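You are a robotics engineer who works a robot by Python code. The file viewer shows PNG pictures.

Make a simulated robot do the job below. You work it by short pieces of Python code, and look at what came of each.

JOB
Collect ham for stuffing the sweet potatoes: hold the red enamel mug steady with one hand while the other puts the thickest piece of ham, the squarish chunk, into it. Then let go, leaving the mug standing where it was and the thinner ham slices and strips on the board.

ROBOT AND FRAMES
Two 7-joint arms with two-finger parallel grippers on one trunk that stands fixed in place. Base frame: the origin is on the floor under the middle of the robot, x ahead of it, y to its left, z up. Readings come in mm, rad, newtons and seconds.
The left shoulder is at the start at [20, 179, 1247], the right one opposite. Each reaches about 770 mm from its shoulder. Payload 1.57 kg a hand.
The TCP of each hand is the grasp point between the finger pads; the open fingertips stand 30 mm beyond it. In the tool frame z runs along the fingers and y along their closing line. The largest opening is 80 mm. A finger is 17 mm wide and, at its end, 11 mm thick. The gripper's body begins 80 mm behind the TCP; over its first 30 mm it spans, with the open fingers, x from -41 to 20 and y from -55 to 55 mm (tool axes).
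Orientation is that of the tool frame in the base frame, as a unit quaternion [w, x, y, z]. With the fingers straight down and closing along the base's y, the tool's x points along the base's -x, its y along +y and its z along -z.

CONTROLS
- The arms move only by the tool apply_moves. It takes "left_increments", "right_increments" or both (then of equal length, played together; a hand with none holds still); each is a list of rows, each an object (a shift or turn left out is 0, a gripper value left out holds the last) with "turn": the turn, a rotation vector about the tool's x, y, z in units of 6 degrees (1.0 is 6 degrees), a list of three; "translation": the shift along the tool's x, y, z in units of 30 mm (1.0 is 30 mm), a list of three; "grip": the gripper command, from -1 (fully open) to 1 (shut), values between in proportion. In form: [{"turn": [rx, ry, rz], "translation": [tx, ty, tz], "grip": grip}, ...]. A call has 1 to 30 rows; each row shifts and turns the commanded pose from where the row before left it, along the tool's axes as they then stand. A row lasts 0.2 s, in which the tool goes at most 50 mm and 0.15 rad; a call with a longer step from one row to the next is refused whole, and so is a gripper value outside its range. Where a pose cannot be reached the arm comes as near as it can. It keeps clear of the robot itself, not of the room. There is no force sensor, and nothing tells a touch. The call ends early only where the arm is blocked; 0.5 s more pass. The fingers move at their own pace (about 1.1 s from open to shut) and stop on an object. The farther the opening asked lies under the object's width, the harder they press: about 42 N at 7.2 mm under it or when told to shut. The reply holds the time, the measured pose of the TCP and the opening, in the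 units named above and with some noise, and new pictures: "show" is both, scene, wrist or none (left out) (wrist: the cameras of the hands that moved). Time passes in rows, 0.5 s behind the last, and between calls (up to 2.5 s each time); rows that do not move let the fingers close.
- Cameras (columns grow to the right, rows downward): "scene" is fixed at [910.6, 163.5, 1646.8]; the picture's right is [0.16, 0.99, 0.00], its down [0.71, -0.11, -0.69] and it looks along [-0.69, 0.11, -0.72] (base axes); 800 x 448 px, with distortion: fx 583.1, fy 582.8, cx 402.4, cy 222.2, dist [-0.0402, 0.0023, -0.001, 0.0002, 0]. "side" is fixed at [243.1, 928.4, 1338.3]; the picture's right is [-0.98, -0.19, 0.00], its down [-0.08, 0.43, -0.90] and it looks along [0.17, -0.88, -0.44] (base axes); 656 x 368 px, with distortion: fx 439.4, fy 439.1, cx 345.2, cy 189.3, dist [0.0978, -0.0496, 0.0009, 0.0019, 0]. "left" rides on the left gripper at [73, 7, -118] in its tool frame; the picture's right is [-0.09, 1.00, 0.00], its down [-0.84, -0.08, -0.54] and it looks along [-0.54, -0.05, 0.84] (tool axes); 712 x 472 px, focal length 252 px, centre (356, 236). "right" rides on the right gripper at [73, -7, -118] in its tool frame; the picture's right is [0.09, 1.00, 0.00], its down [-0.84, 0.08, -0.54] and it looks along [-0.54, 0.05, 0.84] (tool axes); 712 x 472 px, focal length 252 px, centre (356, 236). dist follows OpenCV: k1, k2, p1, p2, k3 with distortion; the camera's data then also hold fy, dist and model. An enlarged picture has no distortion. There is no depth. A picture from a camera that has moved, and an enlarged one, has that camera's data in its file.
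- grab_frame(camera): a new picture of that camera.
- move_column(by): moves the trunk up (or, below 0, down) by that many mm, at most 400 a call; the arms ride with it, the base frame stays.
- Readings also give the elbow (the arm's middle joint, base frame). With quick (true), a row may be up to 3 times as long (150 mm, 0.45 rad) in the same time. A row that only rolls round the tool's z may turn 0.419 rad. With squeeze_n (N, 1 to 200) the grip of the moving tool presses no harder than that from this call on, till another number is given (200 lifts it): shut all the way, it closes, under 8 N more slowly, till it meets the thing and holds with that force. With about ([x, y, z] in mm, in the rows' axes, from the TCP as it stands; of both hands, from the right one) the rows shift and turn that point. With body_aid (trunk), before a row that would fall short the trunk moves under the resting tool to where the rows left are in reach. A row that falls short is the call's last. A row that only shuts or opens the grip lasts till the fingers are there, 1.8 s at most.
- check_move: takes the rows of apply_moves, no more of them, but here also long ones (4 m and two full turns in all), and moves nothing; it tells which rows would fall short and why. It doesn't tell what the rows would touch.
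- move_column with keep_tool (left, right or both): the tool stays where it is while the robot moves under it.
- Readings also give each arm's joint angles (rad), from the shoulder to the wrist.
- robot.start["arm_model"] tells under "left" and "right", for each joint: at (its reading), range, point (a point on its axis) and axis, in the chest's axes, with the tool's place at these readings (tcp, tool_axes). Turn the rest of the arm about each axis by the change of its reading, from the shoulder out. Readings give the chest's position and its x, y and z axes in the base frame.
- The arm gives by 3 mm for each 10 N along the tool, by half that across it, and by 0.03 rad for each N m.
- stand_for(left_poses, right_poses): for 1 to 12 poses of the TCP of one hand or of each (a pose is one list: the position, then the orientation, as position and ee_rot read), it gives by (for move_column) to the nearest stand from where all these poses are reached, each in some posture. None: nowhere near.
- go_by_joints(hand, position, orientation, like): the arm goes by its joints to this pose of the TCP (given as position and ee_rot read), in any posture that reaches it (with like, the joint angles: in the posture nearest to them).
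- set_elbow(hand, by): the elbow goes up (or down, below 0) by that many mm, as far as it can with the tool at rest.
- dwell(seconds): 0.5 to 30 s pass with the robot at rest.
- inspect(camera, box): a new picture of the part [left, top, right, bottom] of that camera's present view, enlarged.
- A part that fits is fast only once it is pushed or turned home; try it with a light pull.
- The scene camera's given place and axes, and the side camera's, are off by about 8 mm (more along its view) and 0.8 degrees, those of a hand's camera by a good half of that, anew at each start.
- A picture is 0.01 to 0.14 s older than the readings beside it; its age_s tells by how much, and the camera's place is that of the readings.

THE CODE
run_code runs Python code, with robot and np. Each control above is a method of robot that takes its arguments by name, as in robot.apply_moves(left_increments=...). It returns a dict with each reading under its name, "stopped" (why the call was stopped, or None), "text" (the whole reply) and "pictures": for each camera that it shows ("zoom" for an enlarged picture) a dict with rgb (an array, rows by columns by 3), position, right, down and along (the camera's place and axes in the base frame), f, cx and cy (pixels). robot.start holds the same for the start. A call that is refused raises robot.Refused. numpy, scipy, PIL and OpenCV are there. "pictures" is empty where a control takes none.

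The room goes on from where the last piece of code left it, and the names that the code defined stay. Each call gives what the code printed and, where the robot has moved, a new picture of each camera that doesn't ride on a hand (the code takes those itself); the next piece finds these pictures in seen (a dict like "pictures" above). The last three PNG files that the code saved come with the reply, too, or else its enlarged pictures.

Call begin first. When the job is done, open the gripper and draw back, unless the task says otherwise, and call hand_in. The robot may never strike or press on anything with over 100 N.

Request:
begin()

```text
The code runs in /workdir/runs/start0.
time: 0.0
left_position: [383.1, 402.0, 1220.3]
left_ee_rot: [-0.001, 0.0, 1.0, 0.0]
left_grip_width: 80.0
left_joint angles: [2.079, 1.171, -1.627, 1.407, 1.705, -2.011, 0.26]
left_elbow: [143.1, 437.7, 1314.2]
right_position: [400.6, 8.4, 1223.7]
right_ee_rot: [0.0, 0.0, 1.0, 0.0]
right_grip_width: 79.8
right_joint angles: [1.773, 0.208, -1.196, 1.407, -1.428, 2.011, -1.873]
right_elbow: [303.4, -215.3, 1316.2]
trunk travel left (down, up): [-300.0, 270.0]
chest position: [0.8, 0.2, 1247.1]
chest axes: [[1.0, 0.0, 0.0], [0.0, 1.0, 0.0], [0.0, 0.0, 1.0]]
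at 0 s; pictures: scene, side
```

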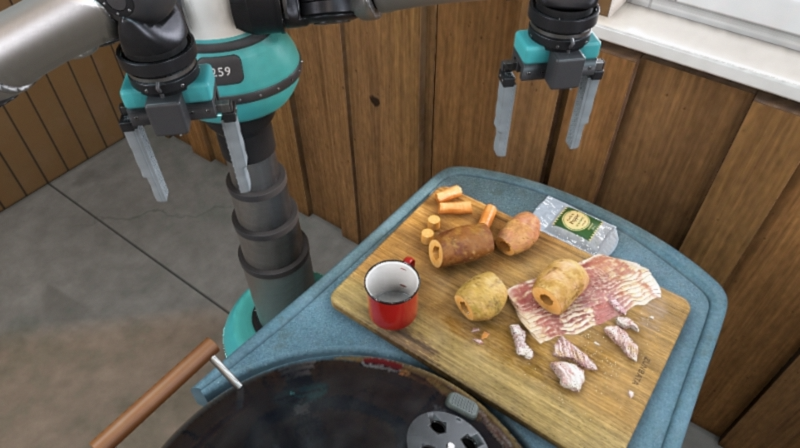

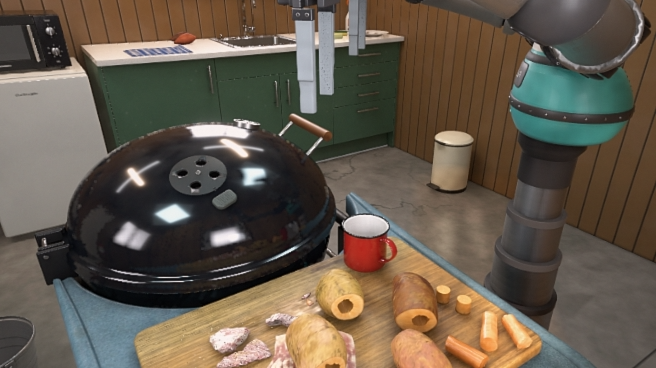

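```python
import numpy as np, cv2
from PIL import Image
print(robot.start.keys())
print(robot.start['arm_model'])
for k,v in robot.start['pictures'].items():
    print(k,{a:b for a,b in v.items() if a!='rgb'})
r=robot.inspect(camera='scene',box=[490,260,690,420])
Image.fromarray(r['pictures']['zoom']['rgb']).save('z1.png')
r=robot.inspect(camera='scene',box=[320,230,480,350])
Image.fromarray(r['pictures']['zoom']['rgb']).save('z2.png')
r=robot.inspect(camera='side',box=[180,200,440,368])
Image.fromarray(r['pictures']['zoom']['rgb']).save('z3.png')
```

```text
dict_keys(['stopped', 'text', 'time', 'left_position', 'left_ee_rot', 'left_grip_width', 'left_joint angles', 'left_elbow', 'right_position', 'right_ee_rot', 'right_grip_width', 'right_joint angles', 'right_elbow', 'trunk travel left (down, up)', 'chest position', 'chest axes', 'pictures', 'arm_model'])
{'left': {'at': [2.07939, 1.17199, -1.6263, 1.40656, 1.70536, -2.0101, 0.25953], 'range': [[-1.15192, 2.96706], [-0.40143, 2.56563], [-2.56563, 2.56563], [0.03491, 2.51327], [-2.86234, 2.86234], [-2.00713, 2.00713], [-3.00197, 3.00197]], 'point': [[20.0, 113.2, 0.0], [20.0, 179.2, 0.0], [49.6, 259.7, 16.5], [142.3, 436.6, 66.4], [223.2, 444.2, 106.4], [383.1, 401.8, 184.1], [383.1, 401.8, 129.1]], 'axis': [[0.0, -1.0, 0.0], [-0.487, 0.0, 0.8734], [-0.3392, -0.9215, -0.1891], [0.4416, 0.0215, -0.8969], [-0.8749, 0.2319, -0.4252], [-0.2563, -0.9666, 0.0002], [0.0001, 0.0001, 1.0]], 'slides': [False, False, False, False, False, False, False], 'tcp': [383.1, 401.7, -25.9], 'tool_axes': [[-1.0, -0.0004, 0.0001], [-0.0004, 1.0, -0.0001], [-0.0001, -0.0001, -1.0]]}, 'right': {'at': [1.77378, 0.20839, -1.19503, 1.40743, -1.42698, 2.00975, -1.87239], 'range': [[-1.15192, 2.96706], [-0.40143, 2.56563], [-2.56563, 2.56563], [0.03491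, 2.51327], [-2.86234, 2.86234], [-2.00713, 2.00713], [-3.00197, 3.00197]], 'point': [[20.0, -113.2, 0.0], [20.0, -179.2, 0.0], [103.7, -197.3, 17.2], [302.3, -213.7, 68.7], [351.7, -149.3, 108.9], [400.8, 8.7, 186.6], [400.8, 8.7, 131.6]], 'axis': [[0.0, -1.0, 0.0], [0.2015, 0.0, -0.9795], [0.9583, -0.2069, 0.1972], [-0.2618, -0.3591, 0.8958], [0.2689, 0.8643, 0.4251], [-0.9549, 0.297, 0.0001], [0.0, 0.0001, -1.0]], 'slides': [False, False, False, False, False, False, False], 'tcp': [400.8, 8.7, -23.4], 'tool_axes': [[-1.0, -0.0001, 0.0], [-0.0001, 1.0, 0.0001], [0.0, 0.0001, -1.0]]}}
scene {'position': array([ 910.6,  163.5, 1646.8]), 'right': array([0.1558, 0.9878, 0.    ]), 'down': array([ 0.7115, -0.1122, -0.6937]), 'along': array([-0.6853,  0.108 , -0.7202]), 'f': 583.1, 'cx': 402.4, 'cy': 222.2, 'fy': 582.8, 'dist': array([-0.0402,  0.0023, -0.001 ,  0.0002,  0.    ]), 'model': 'radial', 'age_s': 0.047}
right {'position': array([ 329.7,    1.8, 1342.1]), 'right': array([-9.280e-02,  9.956e-01,  8.000e-04]), 'down': array([0.8373, 0.0776, 0.5412]), 'along': array([ 0.5388,  0.0508, -0.8409]), 'f': 252.4, 'cx': 356.0, 'cy': 236.0, 'age_s': 0.031}
left {'position': array([ 308.4,  409.4, 1337.9]), 'right': array([ 0.0923,  0.9957, -0.0011]), 'down': array([ 0.8368, -0.0771,  0.542 ]), 'along': array([ 0.5396, -0.0509, -0.8403]), 'f': 252.4, 'cx': 356.0, 'cy': 236.0, 'age_s': 0.018}
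side {'position': array([ 243.1,  928.4, 1338.3]), 'right': array([-0.9811, -0.1934,  0.    ]), 'down': array([-0.0842,  0.4274, -0.9001]), 'along': array([ 0.174 , -0.8831, -0.4356]), 'f': 439.4, 'cx': 345.2, 'cy': 189.3, 'fy': 439.1, 'dist': array([ 0.0978, -0.0496,  0.0009,  0.0019,  0.    ]), 'model': 'radial', 'age_s': 0.024}
at 0 s; pictures: z1.png, z2.png, z3.png
```

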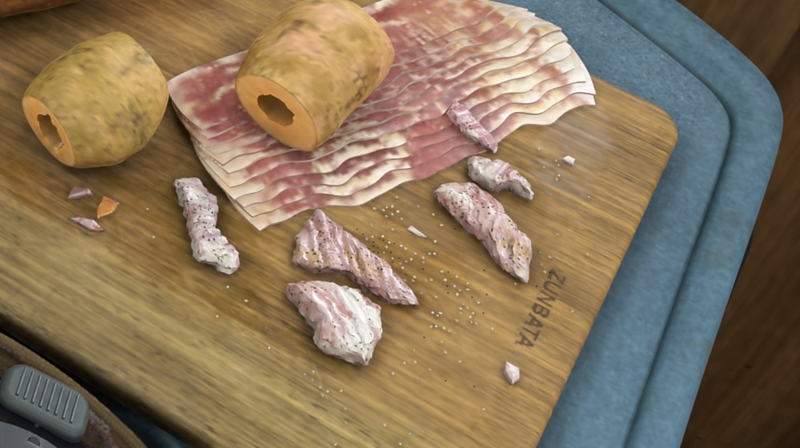

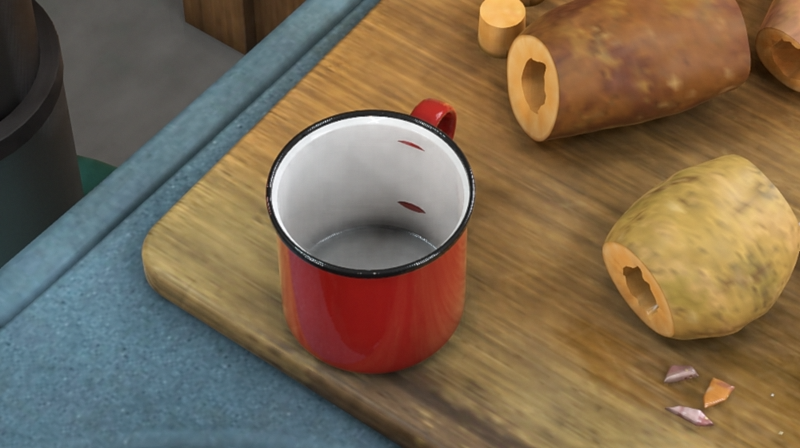

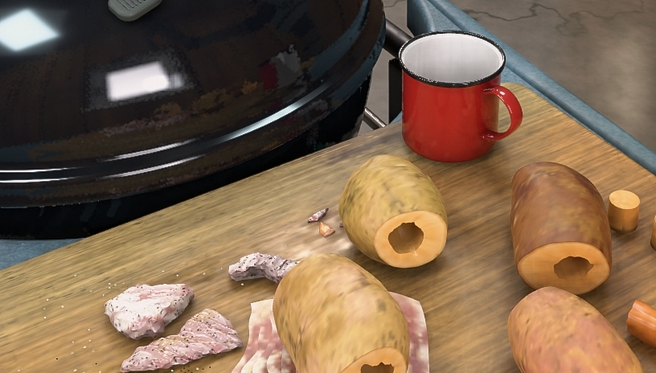

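```python
from scipy.spatial.transform import Rotation as Rot
S0=robot.start['pictures']
def ray(c,u,v):
    x=(u-c['cx'])/c['f']; y=(v-c['cy'])/c.get('fy',c['f'])
    if 'dist' in c and c['dist'] is not None:
        K=np.array([[c['f'],0,c['cx']],[0,c.get('fy',c['f']),c['cy']],[0,0,1.]])
        x,y=cv2.undistortPoints(np.array([[[u,v]]],float),K,np.array(c['dist'],float))[0,0]
    d=np.array(c['right'])*x+np.array(c['down'])*y+np.array(c['along'])
    return np.array(c['position'],float),d/np.linalg.norm(d)
def proj(c,P):
    P=np.atleast_2d(P)-np.array(c['position'])
    Q=np.stack([P@c['right'],P@c['down'],P@c['along']],1)
    K=np.array([[c['f'],0,c['cx']],[0,c.get('fy',c['f']),c['cy']],[0,0,1.]])
    d=np.array(c['dist'],float) if c.get('dist') is not None else np.zeros(5)
    return cv2.projectPoints(Q,np.zeros(3),np.zeros(3),K,d)[0][:,0]
def tri(*obs):
    A=np.zeros((3,3));b=np.zeros(3);R=[]
    for c,u,v in obs:
        o,d=ray(c,u,v);M=np.eye(3)-np.outer(d,d);A+=M;b+=M@o;R.append((M,o))
    p=np.linalg.solve(A,b)
    return p.round(1),[round(float(np.linalg.norm(M@(p-o))),1) for M,o in R]
def onz(c,u,v,z):
    o,d=ray(c,u,v);return (o+d*(z-o[2])/d[2]).round(1)
print('chunk',tri((S0['scene'],569,375),(S0['side'],229,338)))
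print('mug rim',tri((S0['scene'],392,281),(S0['side'],366,226)))
for h in ['left','right']:
    p=robot.grab_frame(camera=h)['pictures'][h]
    Image.fromarray(p['rgb']).resize((1424,944),Image.LANCZOS).save(h+'.png')
    globals()['c0'+h]=p
```

```text
chunk (array([510.1, 478.5, 855.2]), [4.6, 4.6])
mug rim (array([342.9, 234.9, 922.7]), [2.7, 2.7])
at 0 s; pictures: left.png, right.png
```

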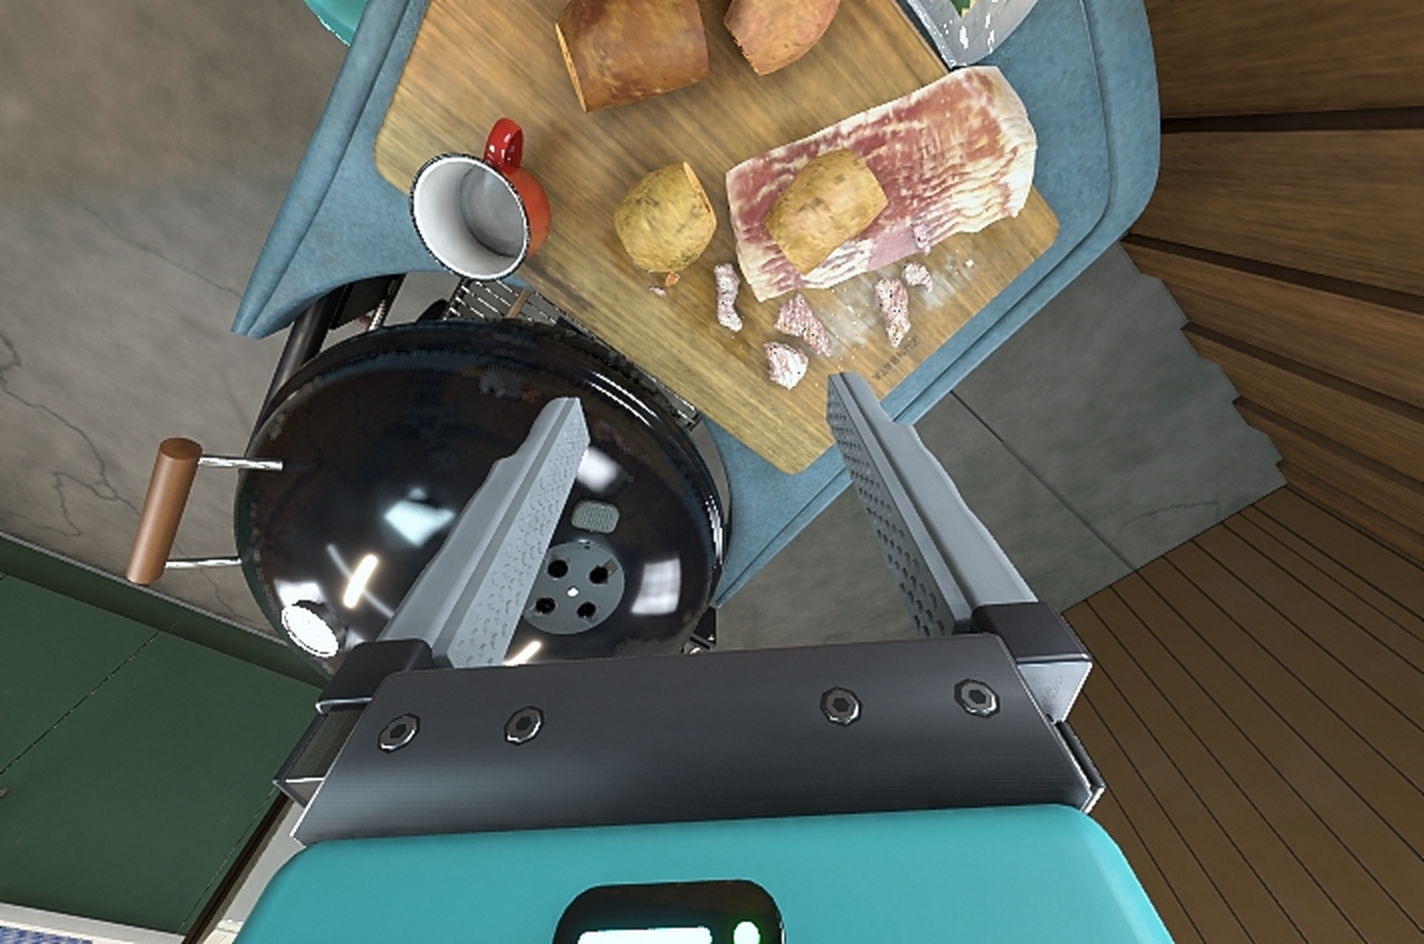

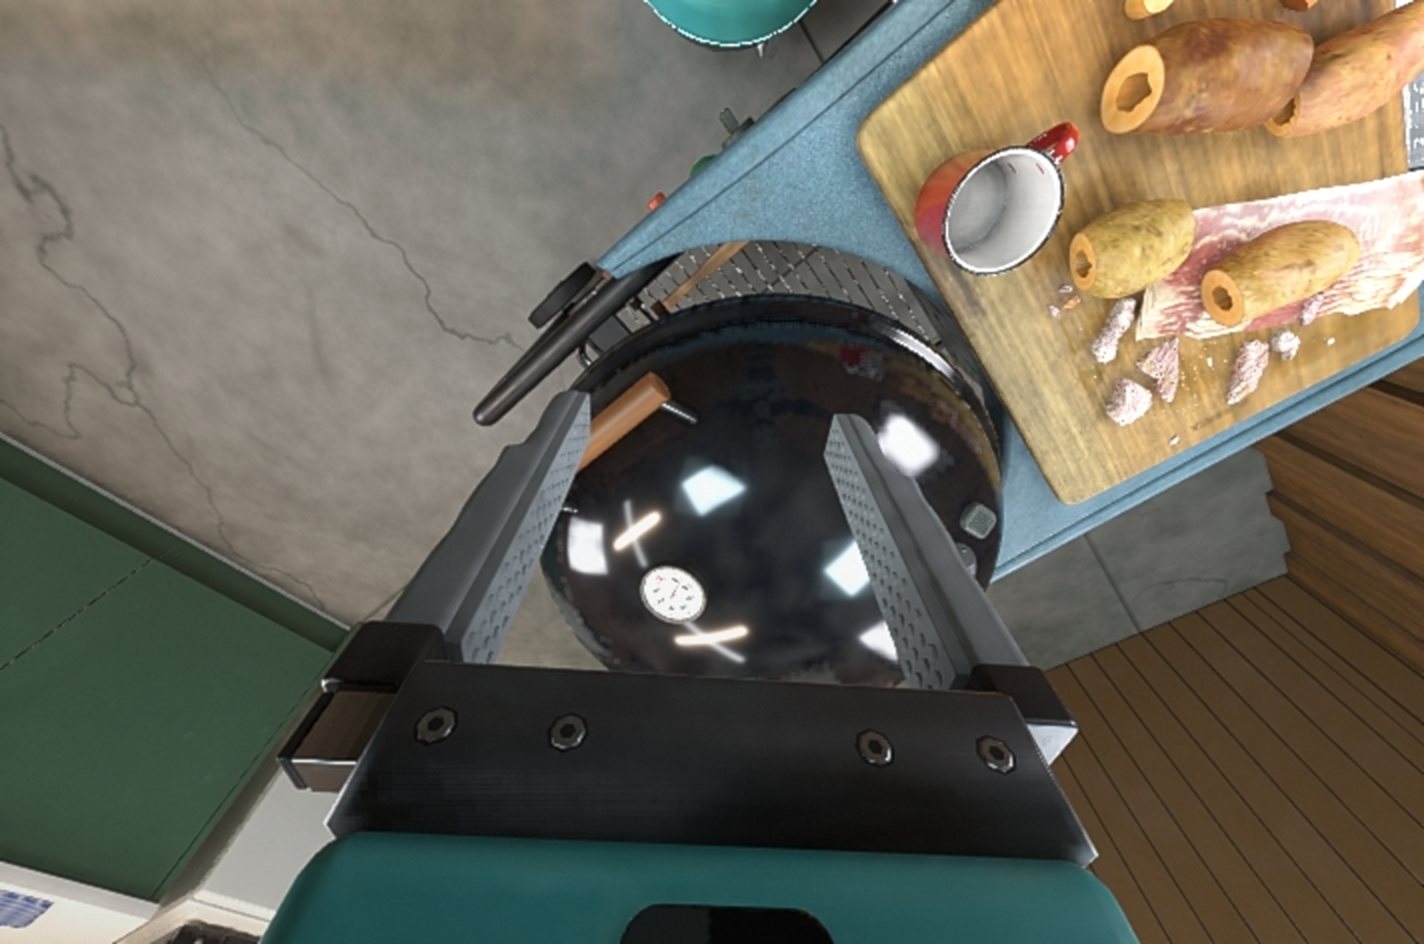

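```python
Z={}
def zoom(cam,box,name):
    p=robot.inspect(camera=cam,box=box)['pictures']['zoom']
    Image.fromarray(p['rgb']).save(name+'.png'); Z[name]=p
    print(name,p['rgb'].shape,{a:b for a,b in p.items() if a!='rgb'})
    return p
zoom('left',[180,45,300,155],'lm')
zoom('right',[440,45,560,155],'rm')
zoom('side',[320,200,420,280],'sm')
print(tri((c0left,787/2,364/2),(c0right,1128/2,401/2),(S0['scene'],569,375),(S0['side'],229,338)))
print(tri((c0left,470/2,216/2),(c0right,1004/2,210/2),(S0['scene'],392,281),(S0['side'],366,226)))
```

```text
lm (472, 712, 3) {'position': array([ 308.4,  409.4, 1337.9]), 'right': array([ 0.0923,  0.9957, -0.0011]), 'down': array([ 0.8368, -0.0771,  0.542 ]), 'along': array([ 0.5396, -0.0509, -0.8403]), 'f': 1083.1, 'cx': 853.7, 'cy': 819.6, 'age_s': 0.018}
rm (472, 712, 3) {'position': array([ 329.7,    1.8, 1342.1]), 'right': array([-9.280e-02,  9.956e-01,  8.000e-04]), 'down': array([0.8373, 0.0776, 0.5412]), 'along': array([ 0.5388,  0.0508, -0.8409]), 'f': 1083.1, 'cx': -261.9, 'cy': 819.6, 'age_s': 0.031}
sm (373, 656, 3) {'position': array([ 243.1,  928.4, 1338.3]), 'right': array([-0.9811, -0.1934,  0.    ]), 'down': array([-0.0842,  0.4274, -0.9001]), 'along': array([ 0.174 , -0.8831, -0.4356]), 'f': 2057.6, 'cx': 212.5, 'cy': -50.1, 'age_s': 0.024}
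(array([510. , 472.1, 847.6]), [9.9, 7.9, 11.3, 3.0])
(array([342.2, 228.5, 919.1]), [7.6, 8.2, 7.9, 1.6])
at 0 s; pictures: lm.png, rm.png, sm.png
```

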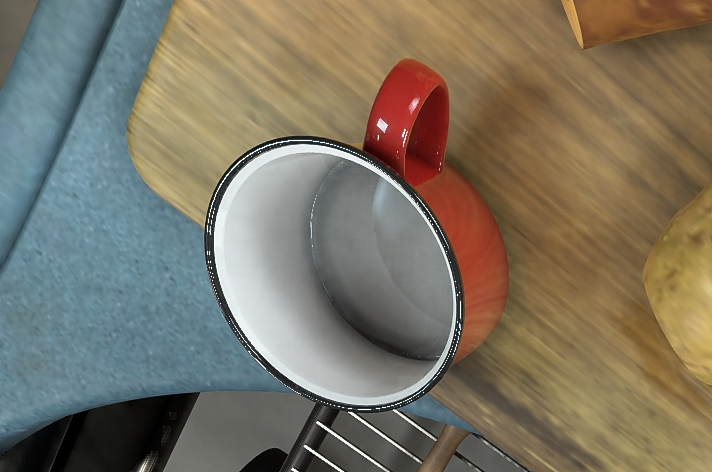

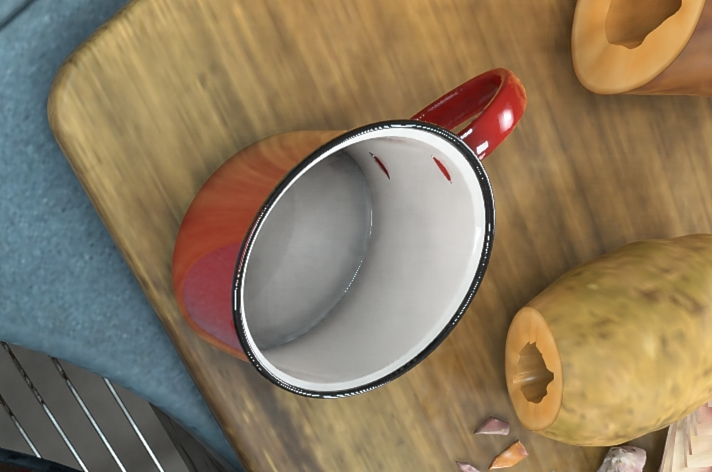

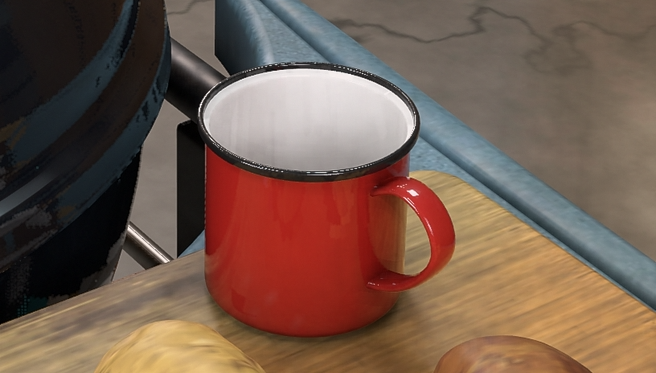

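```python
AM=robot.start['arm_model']
def fk(h,q,chest=np.array([0.8,0.2,1247.1])):
    m=AM[h];R=np.eye(3);t=np.zeros(3);pts=[]
    for i in range(7):
        p=np.array(m['point'][i]);a=np.array(m['axis'][i]);a=a/np.linalg.norm(a)
        pts.append(R@p+t+chest)
        Ri=Rot.from_rotvec(a*(q[i]-m['at'][i])).as_matrix()
        t=R@(p-Ri@p)+t;R=R@Ri
    return R@np.array(m['tcp'])+t+chest,R@np.array(m['tool_axes']).T,np.array(pts)
def q2R(q): return Rot.from_quat([q[1],q[2],q[3],q[0]]).as_matrix()
def R2q(R):
    x,y,z,w=Rot.from_matrix(R).as_quat();return [float(w),float(x),float(y),float(z)]
print('vent',tri((c0left,572/2,592/2),(S0['side'],198,173)))
print('thermo',tri((c0left,310/2,628/2),(c0right,673/2,594/2),(S0['side'],246,123)))
print('lid handle end',tri((c0left,180/2,447/2),(c0right,657/2,385/2),(S0['scene'],211,346),(S0['side'],329,136)))
print('handle tip',tri((Z['lm'],412,62),(Z['rm'],515,76),(Z['sm'],448,225)))
print('crumb',tri((c0left,673/2,279/2),(c0right,1072/2,302/2),(S0['scene'],484,336)))
print('crumb2',tri((c0left,969/2,263/2),(c0right,1331/2,341/2),(S0['scene'],651,317)))
print('mug',tri((Z['lm'],335,273),(Z['rm'],364,259)))
for n,(u,v) in {'lm':(412,62),'rm':(515,76)}.items():
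    print(n,onz(Z[n],u,v,895))
print(onz(Z['lm'],335,273,918),onz(Z['rm'],364,259,918))
zoom('left',[345,120,475,210],'lc')
```

```text
vent (array([ 649.1,  247.1, 1006.2]), [5.8, 5.8])
thermo (array([ 657.8,   -1.3, 1025.8]), [8.7, 3.5, 5.2])
lid handle end (array([ 471.4,  -21.6, 1000.4]), [6.1, 6.3, 5.3, 4.1])
handle tip (array([284.5, 262.8, 900.1]), [6.3, 7.8, 2.3])
crumb (array([416.9, 367.2, 838.8]), [8.5, 7.5, 8.1])
crumb2 (array([429.1, 648. , 838.8]), [11.6, 7.9, 11.7])
mug (array([342.7, 224.2, 916.2]), [6.6, 6.6])
lm [278.1 263.  895. ]
rm [291.8 264.4 895. ]
[336. 225. 918.] [349.3 223.6 918. ]
lc (472, 712, 3) {'position': array([ 308.4,  409.4, 1337.9]), 'right': array([ 0.0923,  0.9957, -0.0011]), 'down': array([ 0.8368, -0.0771,  0.542 ]), 'along': array([ 0.5396, -0.0509, -0.8403]), 'f': 1323.8, 'cx': 72.8, 'cy': 608.4, 'age_s': 0.018}
at 0 s; pictures: lc.png
```

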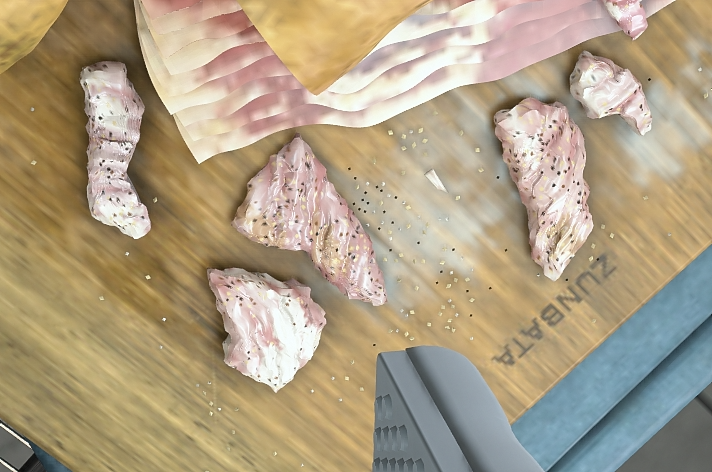

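```python
from scipy.optimize import least_squares
np.set_printoptions(precision=3,suppress=True,linewidth=160)
def mkR(z,y):
    z=np.array(z,float);z/=np.linalg.norm(z);y=np.array(y,float);y-=z*(y@z);y/=np.linalg.norm(y)
    return np.stack([np.cross(y,z),y,z],1)
def ik(h,p,R,cz,q0,w=0.0):
    rg=np.array(AM[h]['range']);ch=np.array([0.8,0.2,cz])
    def f(q):
        P,Q,_=fk(h,q,ch)
        return np.r_[(P-p),200*Rot.from_matrix(Q.T@R).as_rotvec(),w*(q-q0)]
    s=least_squares(f,np.clip(q0,rg[:,0]+.02,rg[:,1]-.02),bounds=(rg[:,0]+.01,rg[:,1]-.01))
    return s.x,np.linalg.norm(s.fun[:6])
hd=np.array([np.cos(np.radians(146)),np.sin(np.radians(146)),0]);ht=np.array([hd[1],-hd[0],0]) # ht ~ (+.56,+.83)
mugc=np.array([342,225,918.])
rng=np.random.default_rng(0)
for th in [20,35,50]:
  for sg in [1,-1]:
    t=np.radians(th);z=-hd*np.sin(t)+np.array([0,0,-np.cos(t)])
    R=mkR(z,sg*ht);p=mugc+hd*62+np.array([0,0,-25])-z*18
    print('tilt',th,'sg',sg,'x',R[:,0],p, robot.stand_for(right_poses=[list(p)+R2q(R)])['text'][:200])
    for cz in [1247,1150]:
        q,e=ik('right',p,R,cz,np.array(AM['right']['at']),0.3)
        _,_,pts=fk('right',q,np.array([.8,.2,cz]))
        print('  ',cz,q,round(e,1),'elbow',pts[3].round(),'wrist',pts[5].round())
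```

```text
tilt 20 sg 1 x [-0.779  0.525 -0.342] [285.496 263.113 909.914] by: None
   1247 [ 0.986 -0.391 -1.571  1.325 -2.438  1.687 -0.911] 51.9 elbow [ 236.  -42. 1104.] wrist [ 227.  228. 1110.]
   1150 [ 1.394 -0.391 -1.571  1.433 -2.002  1.677 -0.773] 54.3 elbow [ 275.  -42. 1104.] wrist [ 236.  226. 1112.]
tilt 20 sg -1 x [ 0.779 -0.525  0.342] [285.496 263.113 909.914] by: None
   1247 [ 1.696 -0.391 -2.174  1.781 -2.179  0.986 -2.992] 126.3 elbow [ 281.  -46. 1264.] wrist [ 190.  147. 1098.]
   1150 [ 2.03  -0.391 -2.018  1.901 -1.94   0.962 -2.992] 126.9 elbow [ 259.  -44. 1254.] wrist [ 178.  152. 1087.]
tilt 35 sg 1 x [-0.679  0.458 -0.574] [282.04  265.443 907.745] by: None
   1247 [ 0.794 -0.391 -1.574  1.396 -2.852  1.838 -1.   ] 74.1 elbow [ 205.  -42. 1066.] wrist [ 183.  227. 1086.]
   1150 [ 1.25  -0.391 -1.571  1.542 -2.318  1.867 -0.792] 80.9 elbow [ 266.  -42. 1068.] wrist [ 201.  220. 1090.]
tilt 35 sg -1 x [ 0.679 -0.458  0.574] [282.04  265.443 907.745] by: None
   1247 [ 1.584 -0.391 -2.132  1.792 -2.251  1.266 -2.992] 147.0 elbow [ 281.  -46. 1235.] wrist [ 167.  152. 1091.]
   1150 [ 1.915 -0.391 -1.958  1.916 -1.996  1.257 -2.992] 145.0 elbow [ 268.  -44. 1227.] wrist [ 159.  156. 1083.]
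tilt 50 sg 1 x [-0.533  0.359 -0.766] [279.168 267.381 904.57 ] by: None
   1247 [ 0.872 -0.391 -1.732  1.424 -2.852  1.878 -0.917] 98.0 elbow [ 216.  -42. 1077.] wrist [ 161.  222. 1068.]
   1150 [ 1.048 -0.391 -1.618  1.59  -2.749  1.997 -0.95 ] 104.8 elbow [ 244.  -42. 1020.] wrist [ 167.  216. 1049.]
tilt 50 sg -1 x [ 0.533 -0.359  0.766] [279.168 267.381 904.57 ] by: None
   1247 [ 1.471 -0.391 -2.126  1.79  -2.339  1.502 -2.992] 171.8 elbow [ 278.  -46. 1206.] wrist [ 149.  154. 1077.]
   1150 [ 1.81  -0.391 -1.94   1.93  -2.065  1.494 -2.992] 168.6 elbow [ 275.  -44. 1201.] wrist [ 146.  156. 1073.]
at 0 s; pictures: scene, side
```

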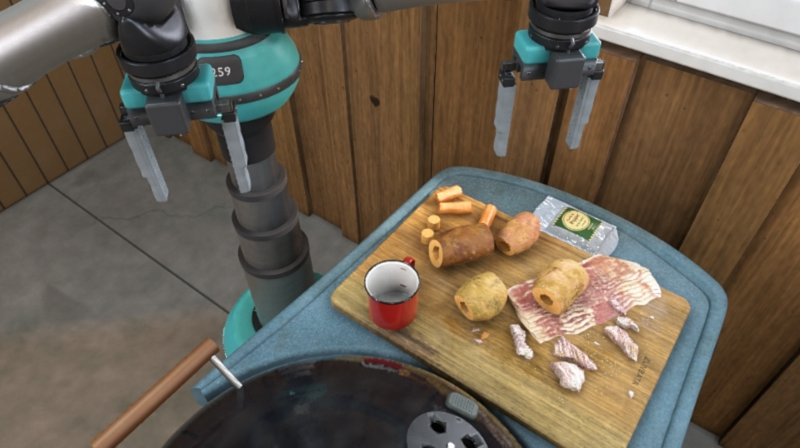

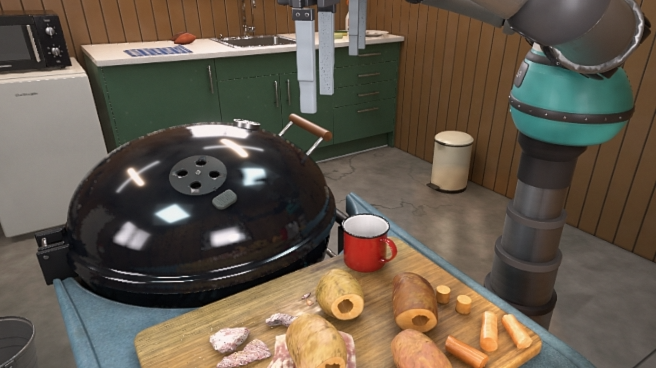

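```python
def ikm(h,p,R,cz,n=12):
    rg=np.array(AM[h]['range']);out=[]
    for i in range(n):
        q0=np.array(AM[h]['at']) if i==0 else rng.uniform(rg[:,0],rg[:,1])
        q,e=ik(h,p,R,cz,q0,0.05)
        if e<2:
            _,_,pts=fk(h,q,np.array([.8,.2,cz]))
            out.append((np.min(np.minimum(q-rg[:,0],rg[:,1]-q)),q,pts[3].round(),pts[5].round()))
    out.sort(key=lambda a:-a[0]);return out
for th in [60,70,80]:
    t=np.radians(th);z=ht*np.sin(t)+np.array([0,0,-np.cos(t)])
    R=mkR(z,hd)
    if R[2,0]<0:R=mkR(z,-hd)
    p=mugc+hd*70+np.array([0,0,-38])-z*15
    print('tilt',th,'x',R[:,0],p, robot.stand_for(right_poses=[list(p)+R2q(R)])['text'][:200])
    for cz in [1247,1170,1100]:
        for o in ikm('right',p,R,cz,6)[:2]: print('  ',cz,round(o[0],2),o[1:])
zoom('scene',[470,0,630,170],'fg')
```

```text
tilt 60 x [0.28  0.415 0.866] [276.703 253.374 887.5  ] by: 0.0
   1247 0.15 (array([-0.203, -0.248, -0.826,  1.715, -0.025, -0.734,  2.802]), array([-16., -87., 972.]), array([175., 103., 992.]))
   1247 0.01 (array([ 1.434, -0.391, -2.457,  1.715, -0.093, -1.045, -0.913]), array([ 278.,  -51., 1190.]), array([175., 103., 993.]))
   1100 0.17 (array([ 1.777, -0.236, -2.083,  2.055,  0.246, -1.069, -1.145]), array([ 295.,  -87., 1143.]), array([175., 103., 993.]))
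   1100 0.01 (array([ 2.03 , -0.391, -2.201,  2.055,  0.231, -0.996, -0.798]), array([ 262.,  -47., 1200.]), array([175., 103., 993.]))
tilt 70 x [0.191 0.284 0.94 ] [276.085 252.458 885.13 ] by: 0.0
   1247 0.5 (array([ 0.449,  0.099, -1.556,  1.657, -0.535, -0.659, -2.051]), array([ 148., -180.,  984.]), array([166.,  89., 957.]))
   1247 0.41 (array([ 0.149,  0.044, -1.228,  1.657, -0.363, -0.512, -2.589]), array([  73., -165.,  960.]), array([166.,  89., 957.]))
tilt 80 x [0.097 0.144 0.985] [275.707 251.897 882.605] by: 0.0
   1247 0.51 (array([ 0.44 ,  0.107, -1.617,  1.546,  2.117,  0.573,  1.557]), array([ 144., -182.,  982.]), array([160.,  80., 919.]))
   1247 0.5 (array([ 0.25 ,  0.094, -1.388,  1.546,  2.124,  0.398,  1.329]), array([  98., -179.,  965.]), array([160.,  80., 919.]))
   1170 0.53 (array([ 0.418,  0.13 , -1.485,  1.83 , -0.628, -0.654, -2.074]), array([ 142., -189.,  904.]), array([160.,  80., 919.]))
   1170 0.01 (array([-0.274, -0.193, -0.818,  1.83 , -2.852,  0.452, -0.623]), array([ -37., -103.,  893.]), array([160.,  80., 919.]))
   1100 0.34 (array([ 1.296, -0.063, -2.074,  2.023, -0.394, -1.217, -1.324]), array([ 295., -136., 1008.]), array([160.,  80., 919.]))
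   1100 0.16 (array([ 1.062,  0.04 , -1.895,  2.023,  2.705,  1.105,  1.544]), array([ 271., -164.,  950.]), array([160.,  80., 919.]))
fg (448, 800, 3) {'position': array([ 910.6,  163.5, 1646.8]), 'right': array([0.156, 0.988, 0.   ]), 'down': array([ 0.712, -0.112, -0.694]), 'along': array([-0.685,  0.108, -0.72 ]), 'f': 1515.8, 'cx': 12.9, 'cy': 583.8, 'age_s': 0.047}
at 0 s; pictures: scene, side, fg.png
```

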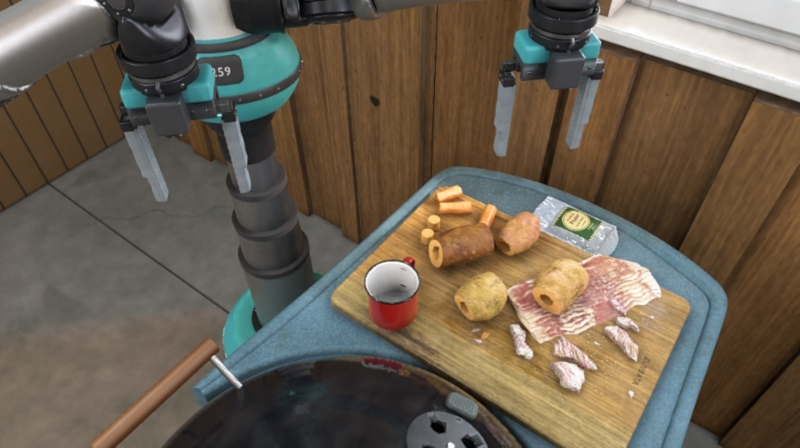

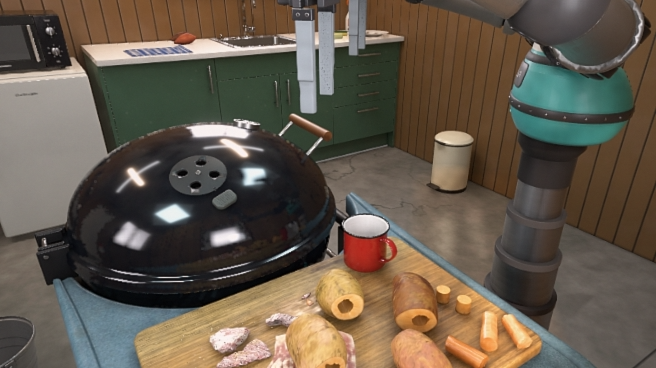

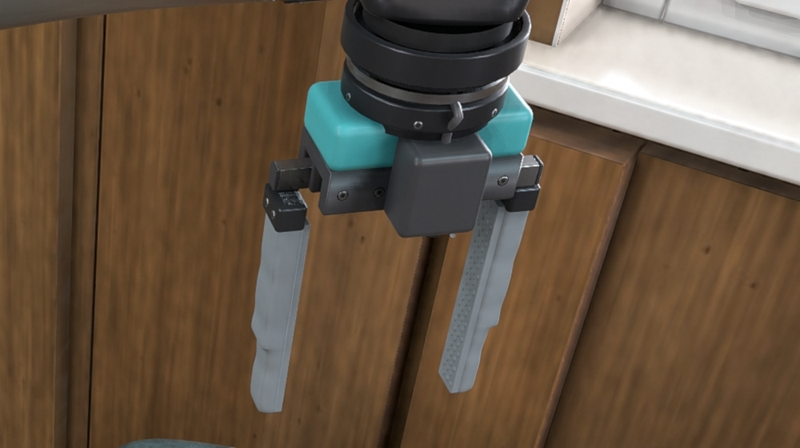

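```python
state={'r':robot.start}
def pose(h,r=None):
    r=r or state['r'];return np.array(r[h+'_position'],float),q2R(r[h+'_ee_rot'])
def rows_to(p0,R0,p1,R1,step=25.,rstep=0.10,n=None,grip=None):
    rv=Rot.from_matrix(R0.T@R1).as_rotvec();d=np.array(p1,float)-p0
    n=n or int(max(1,np.ceil(np.linalg.norm(d)/step),np.ceil(np.linalg.norm(rv)/rstep)))
    rows=[];R=R0.copy();dR=Rot.from_rotvec(rv/n).as_matrix()
    for i in range(n):
        row={'translation':[float(a) for a in R.T@d/n/30],'turn':[float(a) for a in np.degrees(rv/n)/6]}
        if grip is not None: row['grip']=grip
        rows.append(row);R=R@dR
    return rows
def rep(r,h):
    print(h,'p',r[h+'_position'],'w',r[h+'_grip_width'],'q',r[h+'_joint angles'],'elb',r[h+'_elbow'],'chest',r['chest position'][2],'stopped',r['stopped'])
def do(h,rows,**k):
    r=robot.apply_moves(**{h+'_increments':rows},**k);state['r']=r;return r
def goto(h,p,R=None,step=25.,rstep=0.10,grip=None,check=True,**k):
    p0,R0=pose(h);R=R0 if R is None else R
    rows=rows_to(p0,R0,p,R,step,rstep,grip=grip)
    for i in range(0,len(rows),30):
        r=do(h,rows[i:i+30],**k)
        if r['stopped']:break
    p1,R1=pose(h);rep(r,h)
    print('   err',(p1-p).round(1),'rot',np.degrees(Rot.from_matrix(R.T@R1).as_rotvec()).round(2))
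    return r
def chk(h,*poses):
    p0,R0=pose(h);rows=[]
    for p,R in poses:
        rows+=rows_to(p0,R0,p,R,n=1);p0,R0=np.array(p,float),R
    t=robot.check_move(**{h+'_increments':rows})['text'];print(t);return t
views={'left':[],'right':[]}
def snap(h,name=None,scale=2):
    r=robot.grab_frame(camera=h);p=r['pictures'][h]
    views[h].append(p)
    if name: Image.fromarray(p['rgb']).resize((712*scale,472*scale),Image.LANCZOS).save(name+'.png')
    return p
def tiltR(yaz,taz,tilt):
    # closing line azimuth yaz (deg), fingers lean toward azimuth taz by tilt
    a=np.radians(yaz);R0=mkR([0,0,-1],[np.cos(a),np.sin(a),0]);b=np.radians(taz)
    return Rot.from_rotvec(np.radians(tilt)*np.array([np.sin(b),-np.cos(b),0])).as_matrix()@R0
views['left'].append(c0left);views['right'].append(c0right)
for uv in [(208,270),(240,268),(300,282),(326,318),(315,355),(277,391),(226,362),(222,315)]: print(uv,onz(Z['lc'],*uv,848))
print('nb',[onz(Z['lc'],*uv,844) for uv in [(235,225),(270,247),(308,253),(345,295),(384,305)]])
R=tiltR(90,30,15);print(R)
chk('left',([450,450,1050],R))
```

```text
(208, 270) [476.1 444.7 848. ]
(240, 268) [476.4 456.7 848. ]
(300, 282) [484.  479.3 848. ]
(326, 318) [499.2 489.3 848. ]
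(315, 355) [514.  485.2 848. ]
(277, 391) [527.9 470.2 848. ]
(226, 362) [513.7 450.3 848. ]
(222, 315) [494.3 449.4 848. ]
nb [array([461.2, 455.7, 844. ]), array([470.7, 468.6, 844. ]), array([474.4, 482.9, 844. ]), array([492.2, 497.1, 844. ]), array([497.6, 512.2, 844. ])]
[[-0.974 -0.015  0.224]
 [ 0.015  0.991  0.129]
 [-0.224  0.129 -0.966]]
every row is in reach
at 0 s; pictures: scene, side
```

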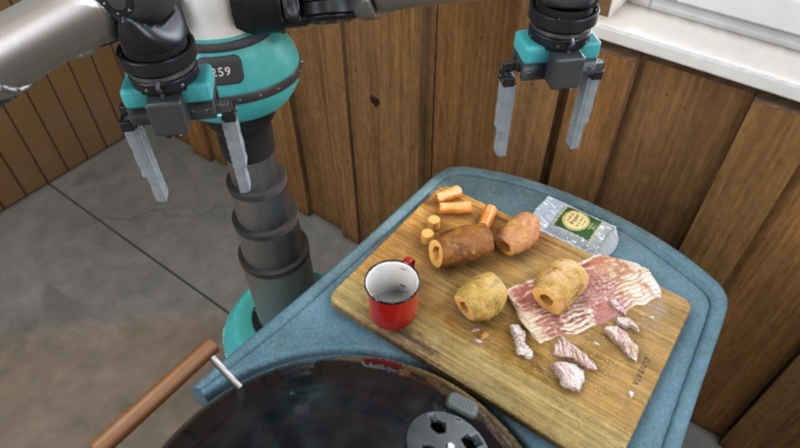

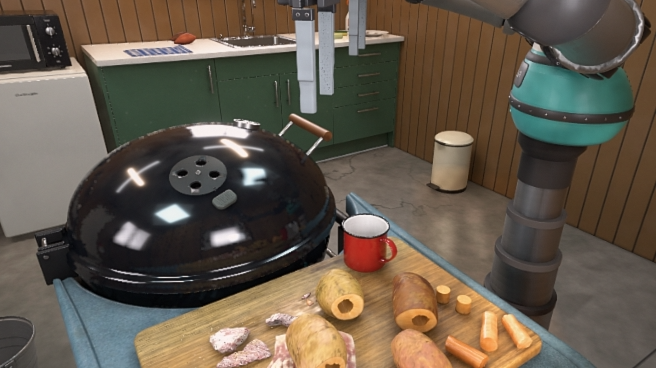

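```python
goto('left',[450,450,1050],tiltR(90,30,15))
p=snap('left','l1')
u,v=proj(p,[503,468,848])[0];print(u,v)
zoom('left',[int(u-60),int(v-45),int(u+60),int(v+35)],'lc1')
```

```text
left p [448.3, 448.9, 1051.1] w 80.0 q [1.71, 1.267, -1.742, 1.48, 1.436, -1.344, 0.234] elb [136.6, 446.8, 1259.5] chest 1251.1 stopped None
   err [-1.7 -1.1  1.1] rot [ 0.03 -0.11 -0.01]
350.555266573215 150.3123402069308
lc1 (472, 712, 3) {'position': array([ 350.1,  440.4, 1148.8]), 'right': array([0.073, 0.986, 0.151]), 'down': array([ 0.696, -0.159,  0.701]), 'along': array([ 0.715,  0.053, -0.697]), 'f': 1489.3, 'cx': 391.4, 'cy': 772.9, 'age_s': 0.026}
at 2 s; pictures: scene, side, l1.png, lc1.png
```

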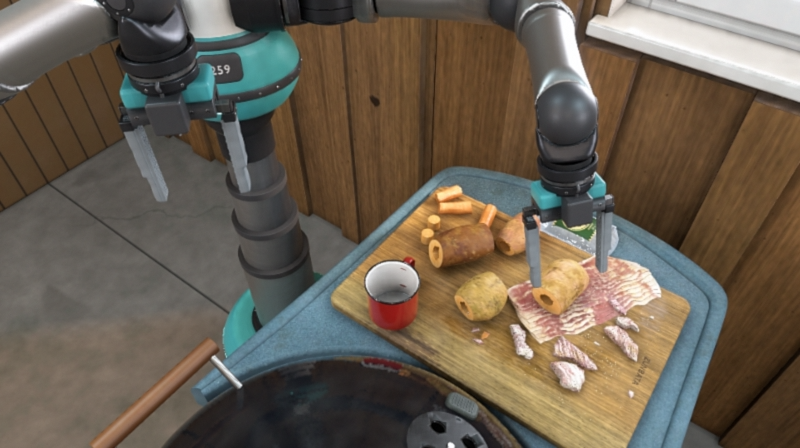

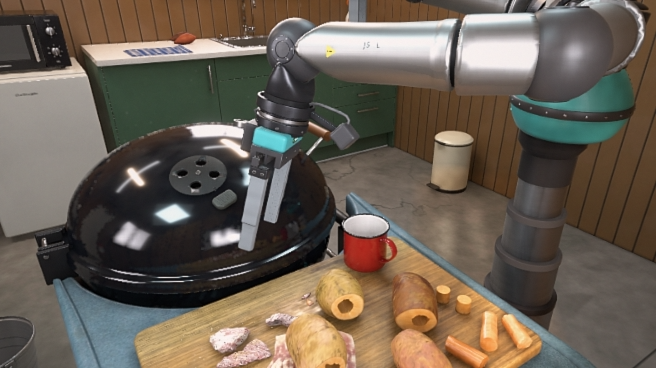

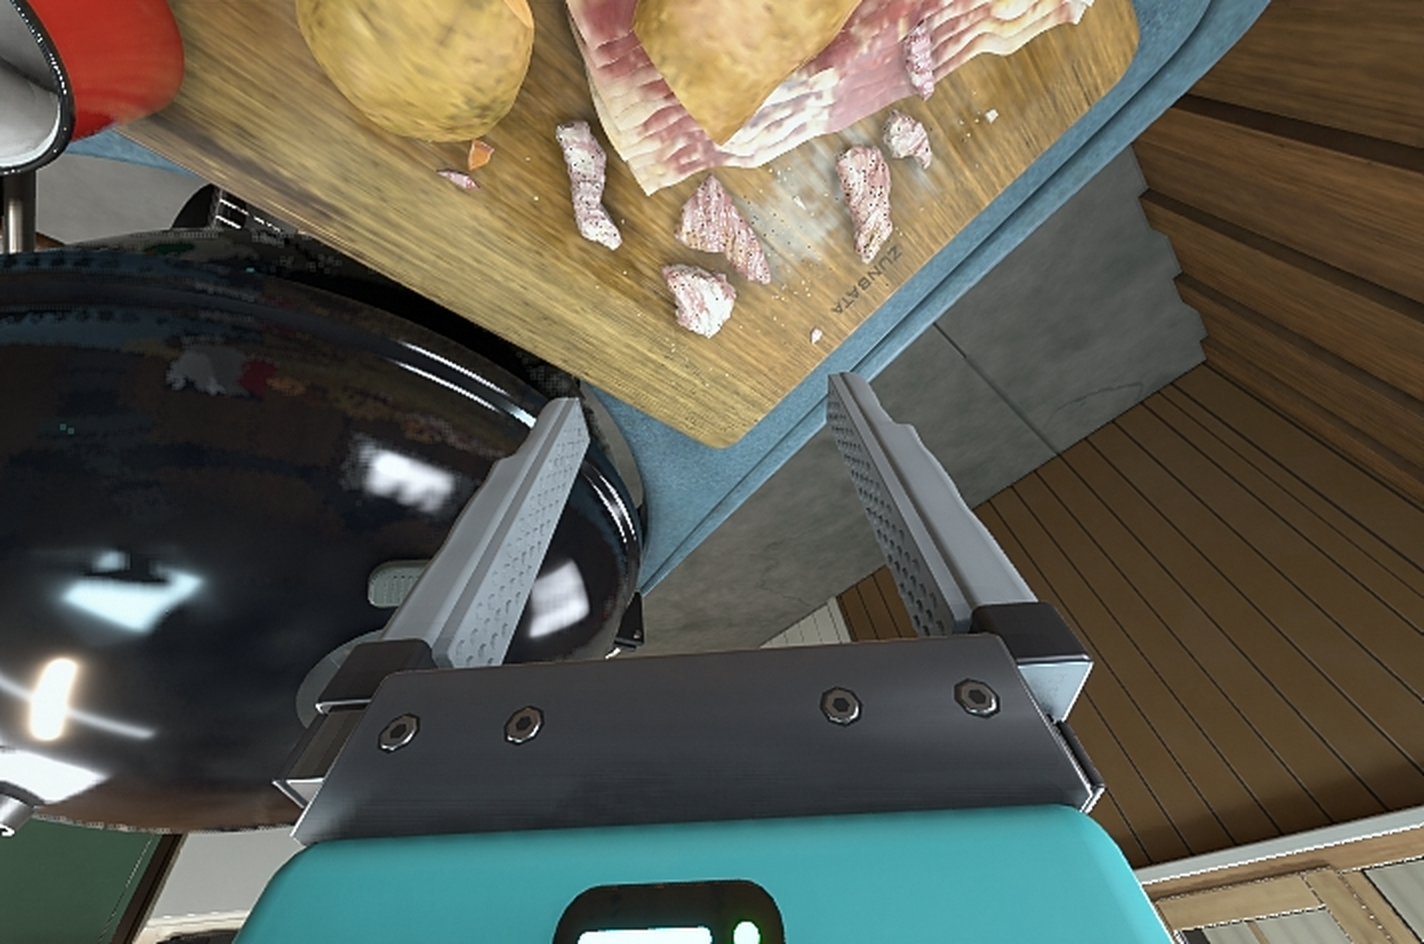

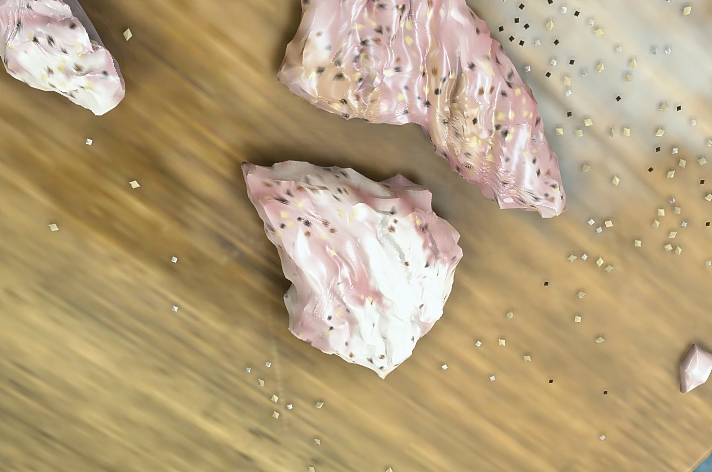

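```python
CAL={'left':[],'right':[]}
def calshot(h,P,name,half=70):
    r=robot.grab_frame(camera=h);p=r['pictures'][h];views[h].append(p)
    u,v=proj(p,P)[0]
    u=np.clip(u,half*1.5,712-half*1.5);v=np.clip(v,half,472-half)
    z=robot.inspect(camera=h,box=[int(u-half*1.5),int(v-half),int(u+half*1.5),int(v+half)])['pictures']['zoom']
    Image.fromarray(z['rgb']).save(name+'.png');Z[name]=z
    CAL[h].append((z,p,pose(h)))
    return z
C=np.array([500,475,845.])
calshot('left',C,'a0')
goto('left',[470,500,1000],tiltR(45,30,15));calshot('left',C,'a1')
goto('left',[480,470,980],tiltR(90,30,15));calshot('left',C,'a2')
goto('left',[480,440,1010],tiltR(135,30,15));calshot('left',C,'a3')
```

```text
left p [471.5, 500.9, 1000.5] w 80.0 q [1.557, 1.171, -1.731, 1.145, 1.504, -1.18, -0.787] elb [159.5, 436.2, 1244.1] chest 1250.9 stopped None
   err [1.5 0.9 0.5] rot [ 0.   -0.23  0.29]
left p [479.5, 468.6, 979.5] w 80.0 q [1.477, 1.124, -1.696, 1.189, 1.449, -1.152, 0.122] elb [170.6, 427.8, 1237.3] chest 1254.2 stopped None
   err [-0.5 -1.4 -0.5] rot [-0.35  0.37 -0.28]
left p [480.9, 440.6, 1008.8] w 80.0 q [1.525, 1.147, -1.627, 1.319, 1.407, -1.271, 0.993] elb [164.1, 433.0, 1241.0] chest 1247.5 stopped None
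   err [ 0.9  0.6 -1.2] rot [ 0.35  0.07 -0.  ]
at 8 s; pictures: scene, side, a1.png, a2.png, a3.png
```

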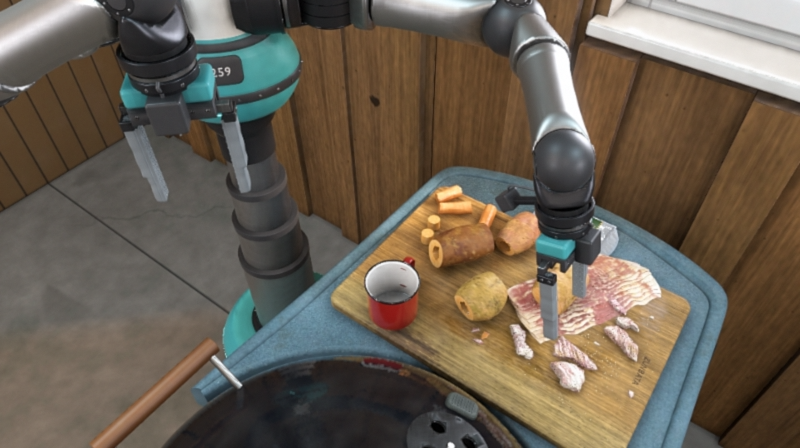

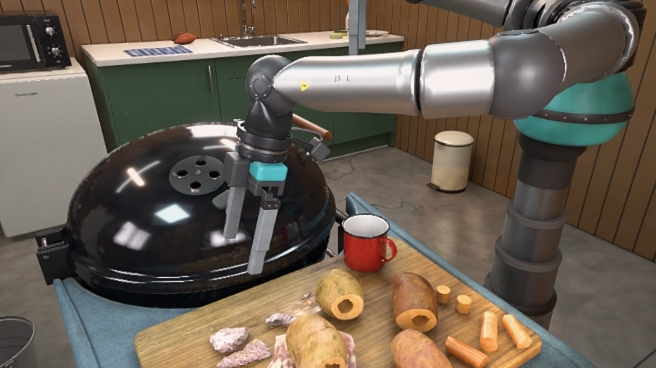

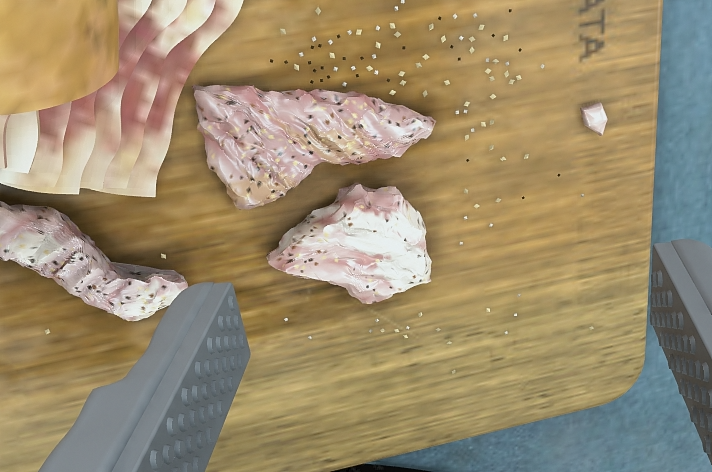

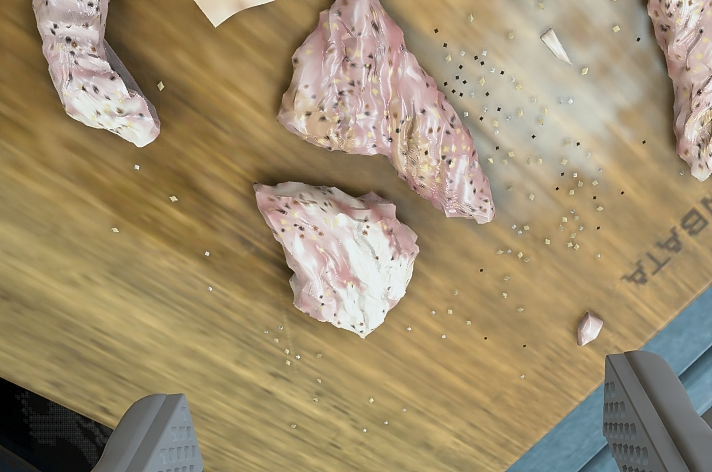

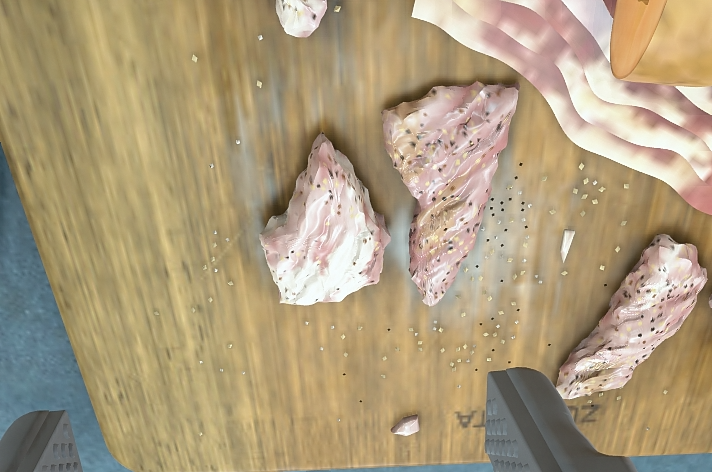

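```python
sift=cv2.SIFT_create(4000,contrastThreshold=0.02)
def feats(c):
    g=cv2.cvtColor(c['rgb'],cv2.COLOR_RGB2GRAY);k,d=sift.detectAndCompute(g,None);return np.array([a.pt for a in k]),d
def Rc(c): 
    M=np.stack([c['right'],c['down'],c['along']],1);U,_,V=np.linalg.svd(M);return U@V
def corr(c,x):
    R=Rc(c);d=dict(c);d['position']=np.array(c['position'])+R@x[:3];R2=R@Rot.from_rotvec(x[3:6]).as_matrix()
    d['right'],d['down'],d['along']=R2.T;return d
def rays(c,uv):
    d=np.c_[(uv[:,0]-c['cx'])/c['f'],(uv[:,1]-c['cy'])/c['f'],np.ones(len(uv))]@Rc(c).T
    return np.array(c['position']),d/np.linalg.norm(d,axis=1)[:,None]
def tri2(c1,u1,c2,u2):
    o1,d1=rays(c1,u1);o2,d2=rays(c2,u2);n=np.cross(d1,d2);nn=np.linalg.norm(n,axis=1);w=o2-o1
    t1=np.sum(np.cross(w,d2)*n,1)/nn**2;t2=np.sum(np.cross(w,d1)*n,1)/nn**2
    return (o1+d1*t1[:,None]+o2+d2*t2[:,None])/2,(n@w)/nn
def match(c1,c2,gate=8):
    k1,d1=feats(c1);k2,d2=feats(c2)
    m=cv2.BFMatcher().knnMatch(d1,d2,k=2);m=[a for a,b in m if a.distance<0.75*b.distance]
    u1=k1[[a.queryIdx for a in m]];u2=k2[[a.trainIdx for a in m]]
    if len(m)<8:return u1[:0],u2[:0]
    P,e=tri2(c1,u1,c2,u2);ok=(abs(e)<gate)&(P[:,2]>800)&(P[:,2]<930)
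    u1,u2=u1[ok],u2[ok]
    if len(u1)<10:return u1[:0],u2[:0]
    F,ms=cv2.findFundamentalMat(u1,u2,cv2.FM_RANSAC,1.5,0.999);ms=ms.ravel()>0
    return u1[ms],u2[ms]
cams=[Z['lc'],Z['a0'],Z['a1'],Z['a2'],Z['a3']]
M={}
for i in range(5):
    for j in range(i+1,5):
        u1,u2=match(cams[i],cams[j])
        if len(u1):
            P,e=tri2(cams[i],u1,cams[j],u2);M[i,j]=(u1,u2)
            print(i,j,len(u1),'miss',np.median(e).round(2),'z',np.percentile(P[:,2],[10,30,50,90]).round(1))
```

```text
0 1 600 miss -1.56 z [839.9 847.9 851.5 880.1]
0 2 163 miss -2.64 z [813.7 821.4 822.7 835. ]
0 3 369 miss -4.1 z [831.7 837.7 853.5 879.2]
0 4 230 miss 4.79 z [832.2 837.8 843.5 861.6]
1 2 298 miss 1.07 z [820.9 822.2 823.9 835.7]
1 3 582 miss -1.3 z [812.6 824.9 834.2 866.6]
1 4 305 miss 2.27 z [828.  828.6 829.  838.8]
2 3 238 miss 2.36 z [827.3 828.4 829.3 842.1]
2 4 139 miss 2.87 z [825.5 826.  826.6 827.7]
3 4 234 miss 0.42 z [825.9 826.8 827.6 838.9]
at 8 s; pictures: none, as the robot has not moved
```

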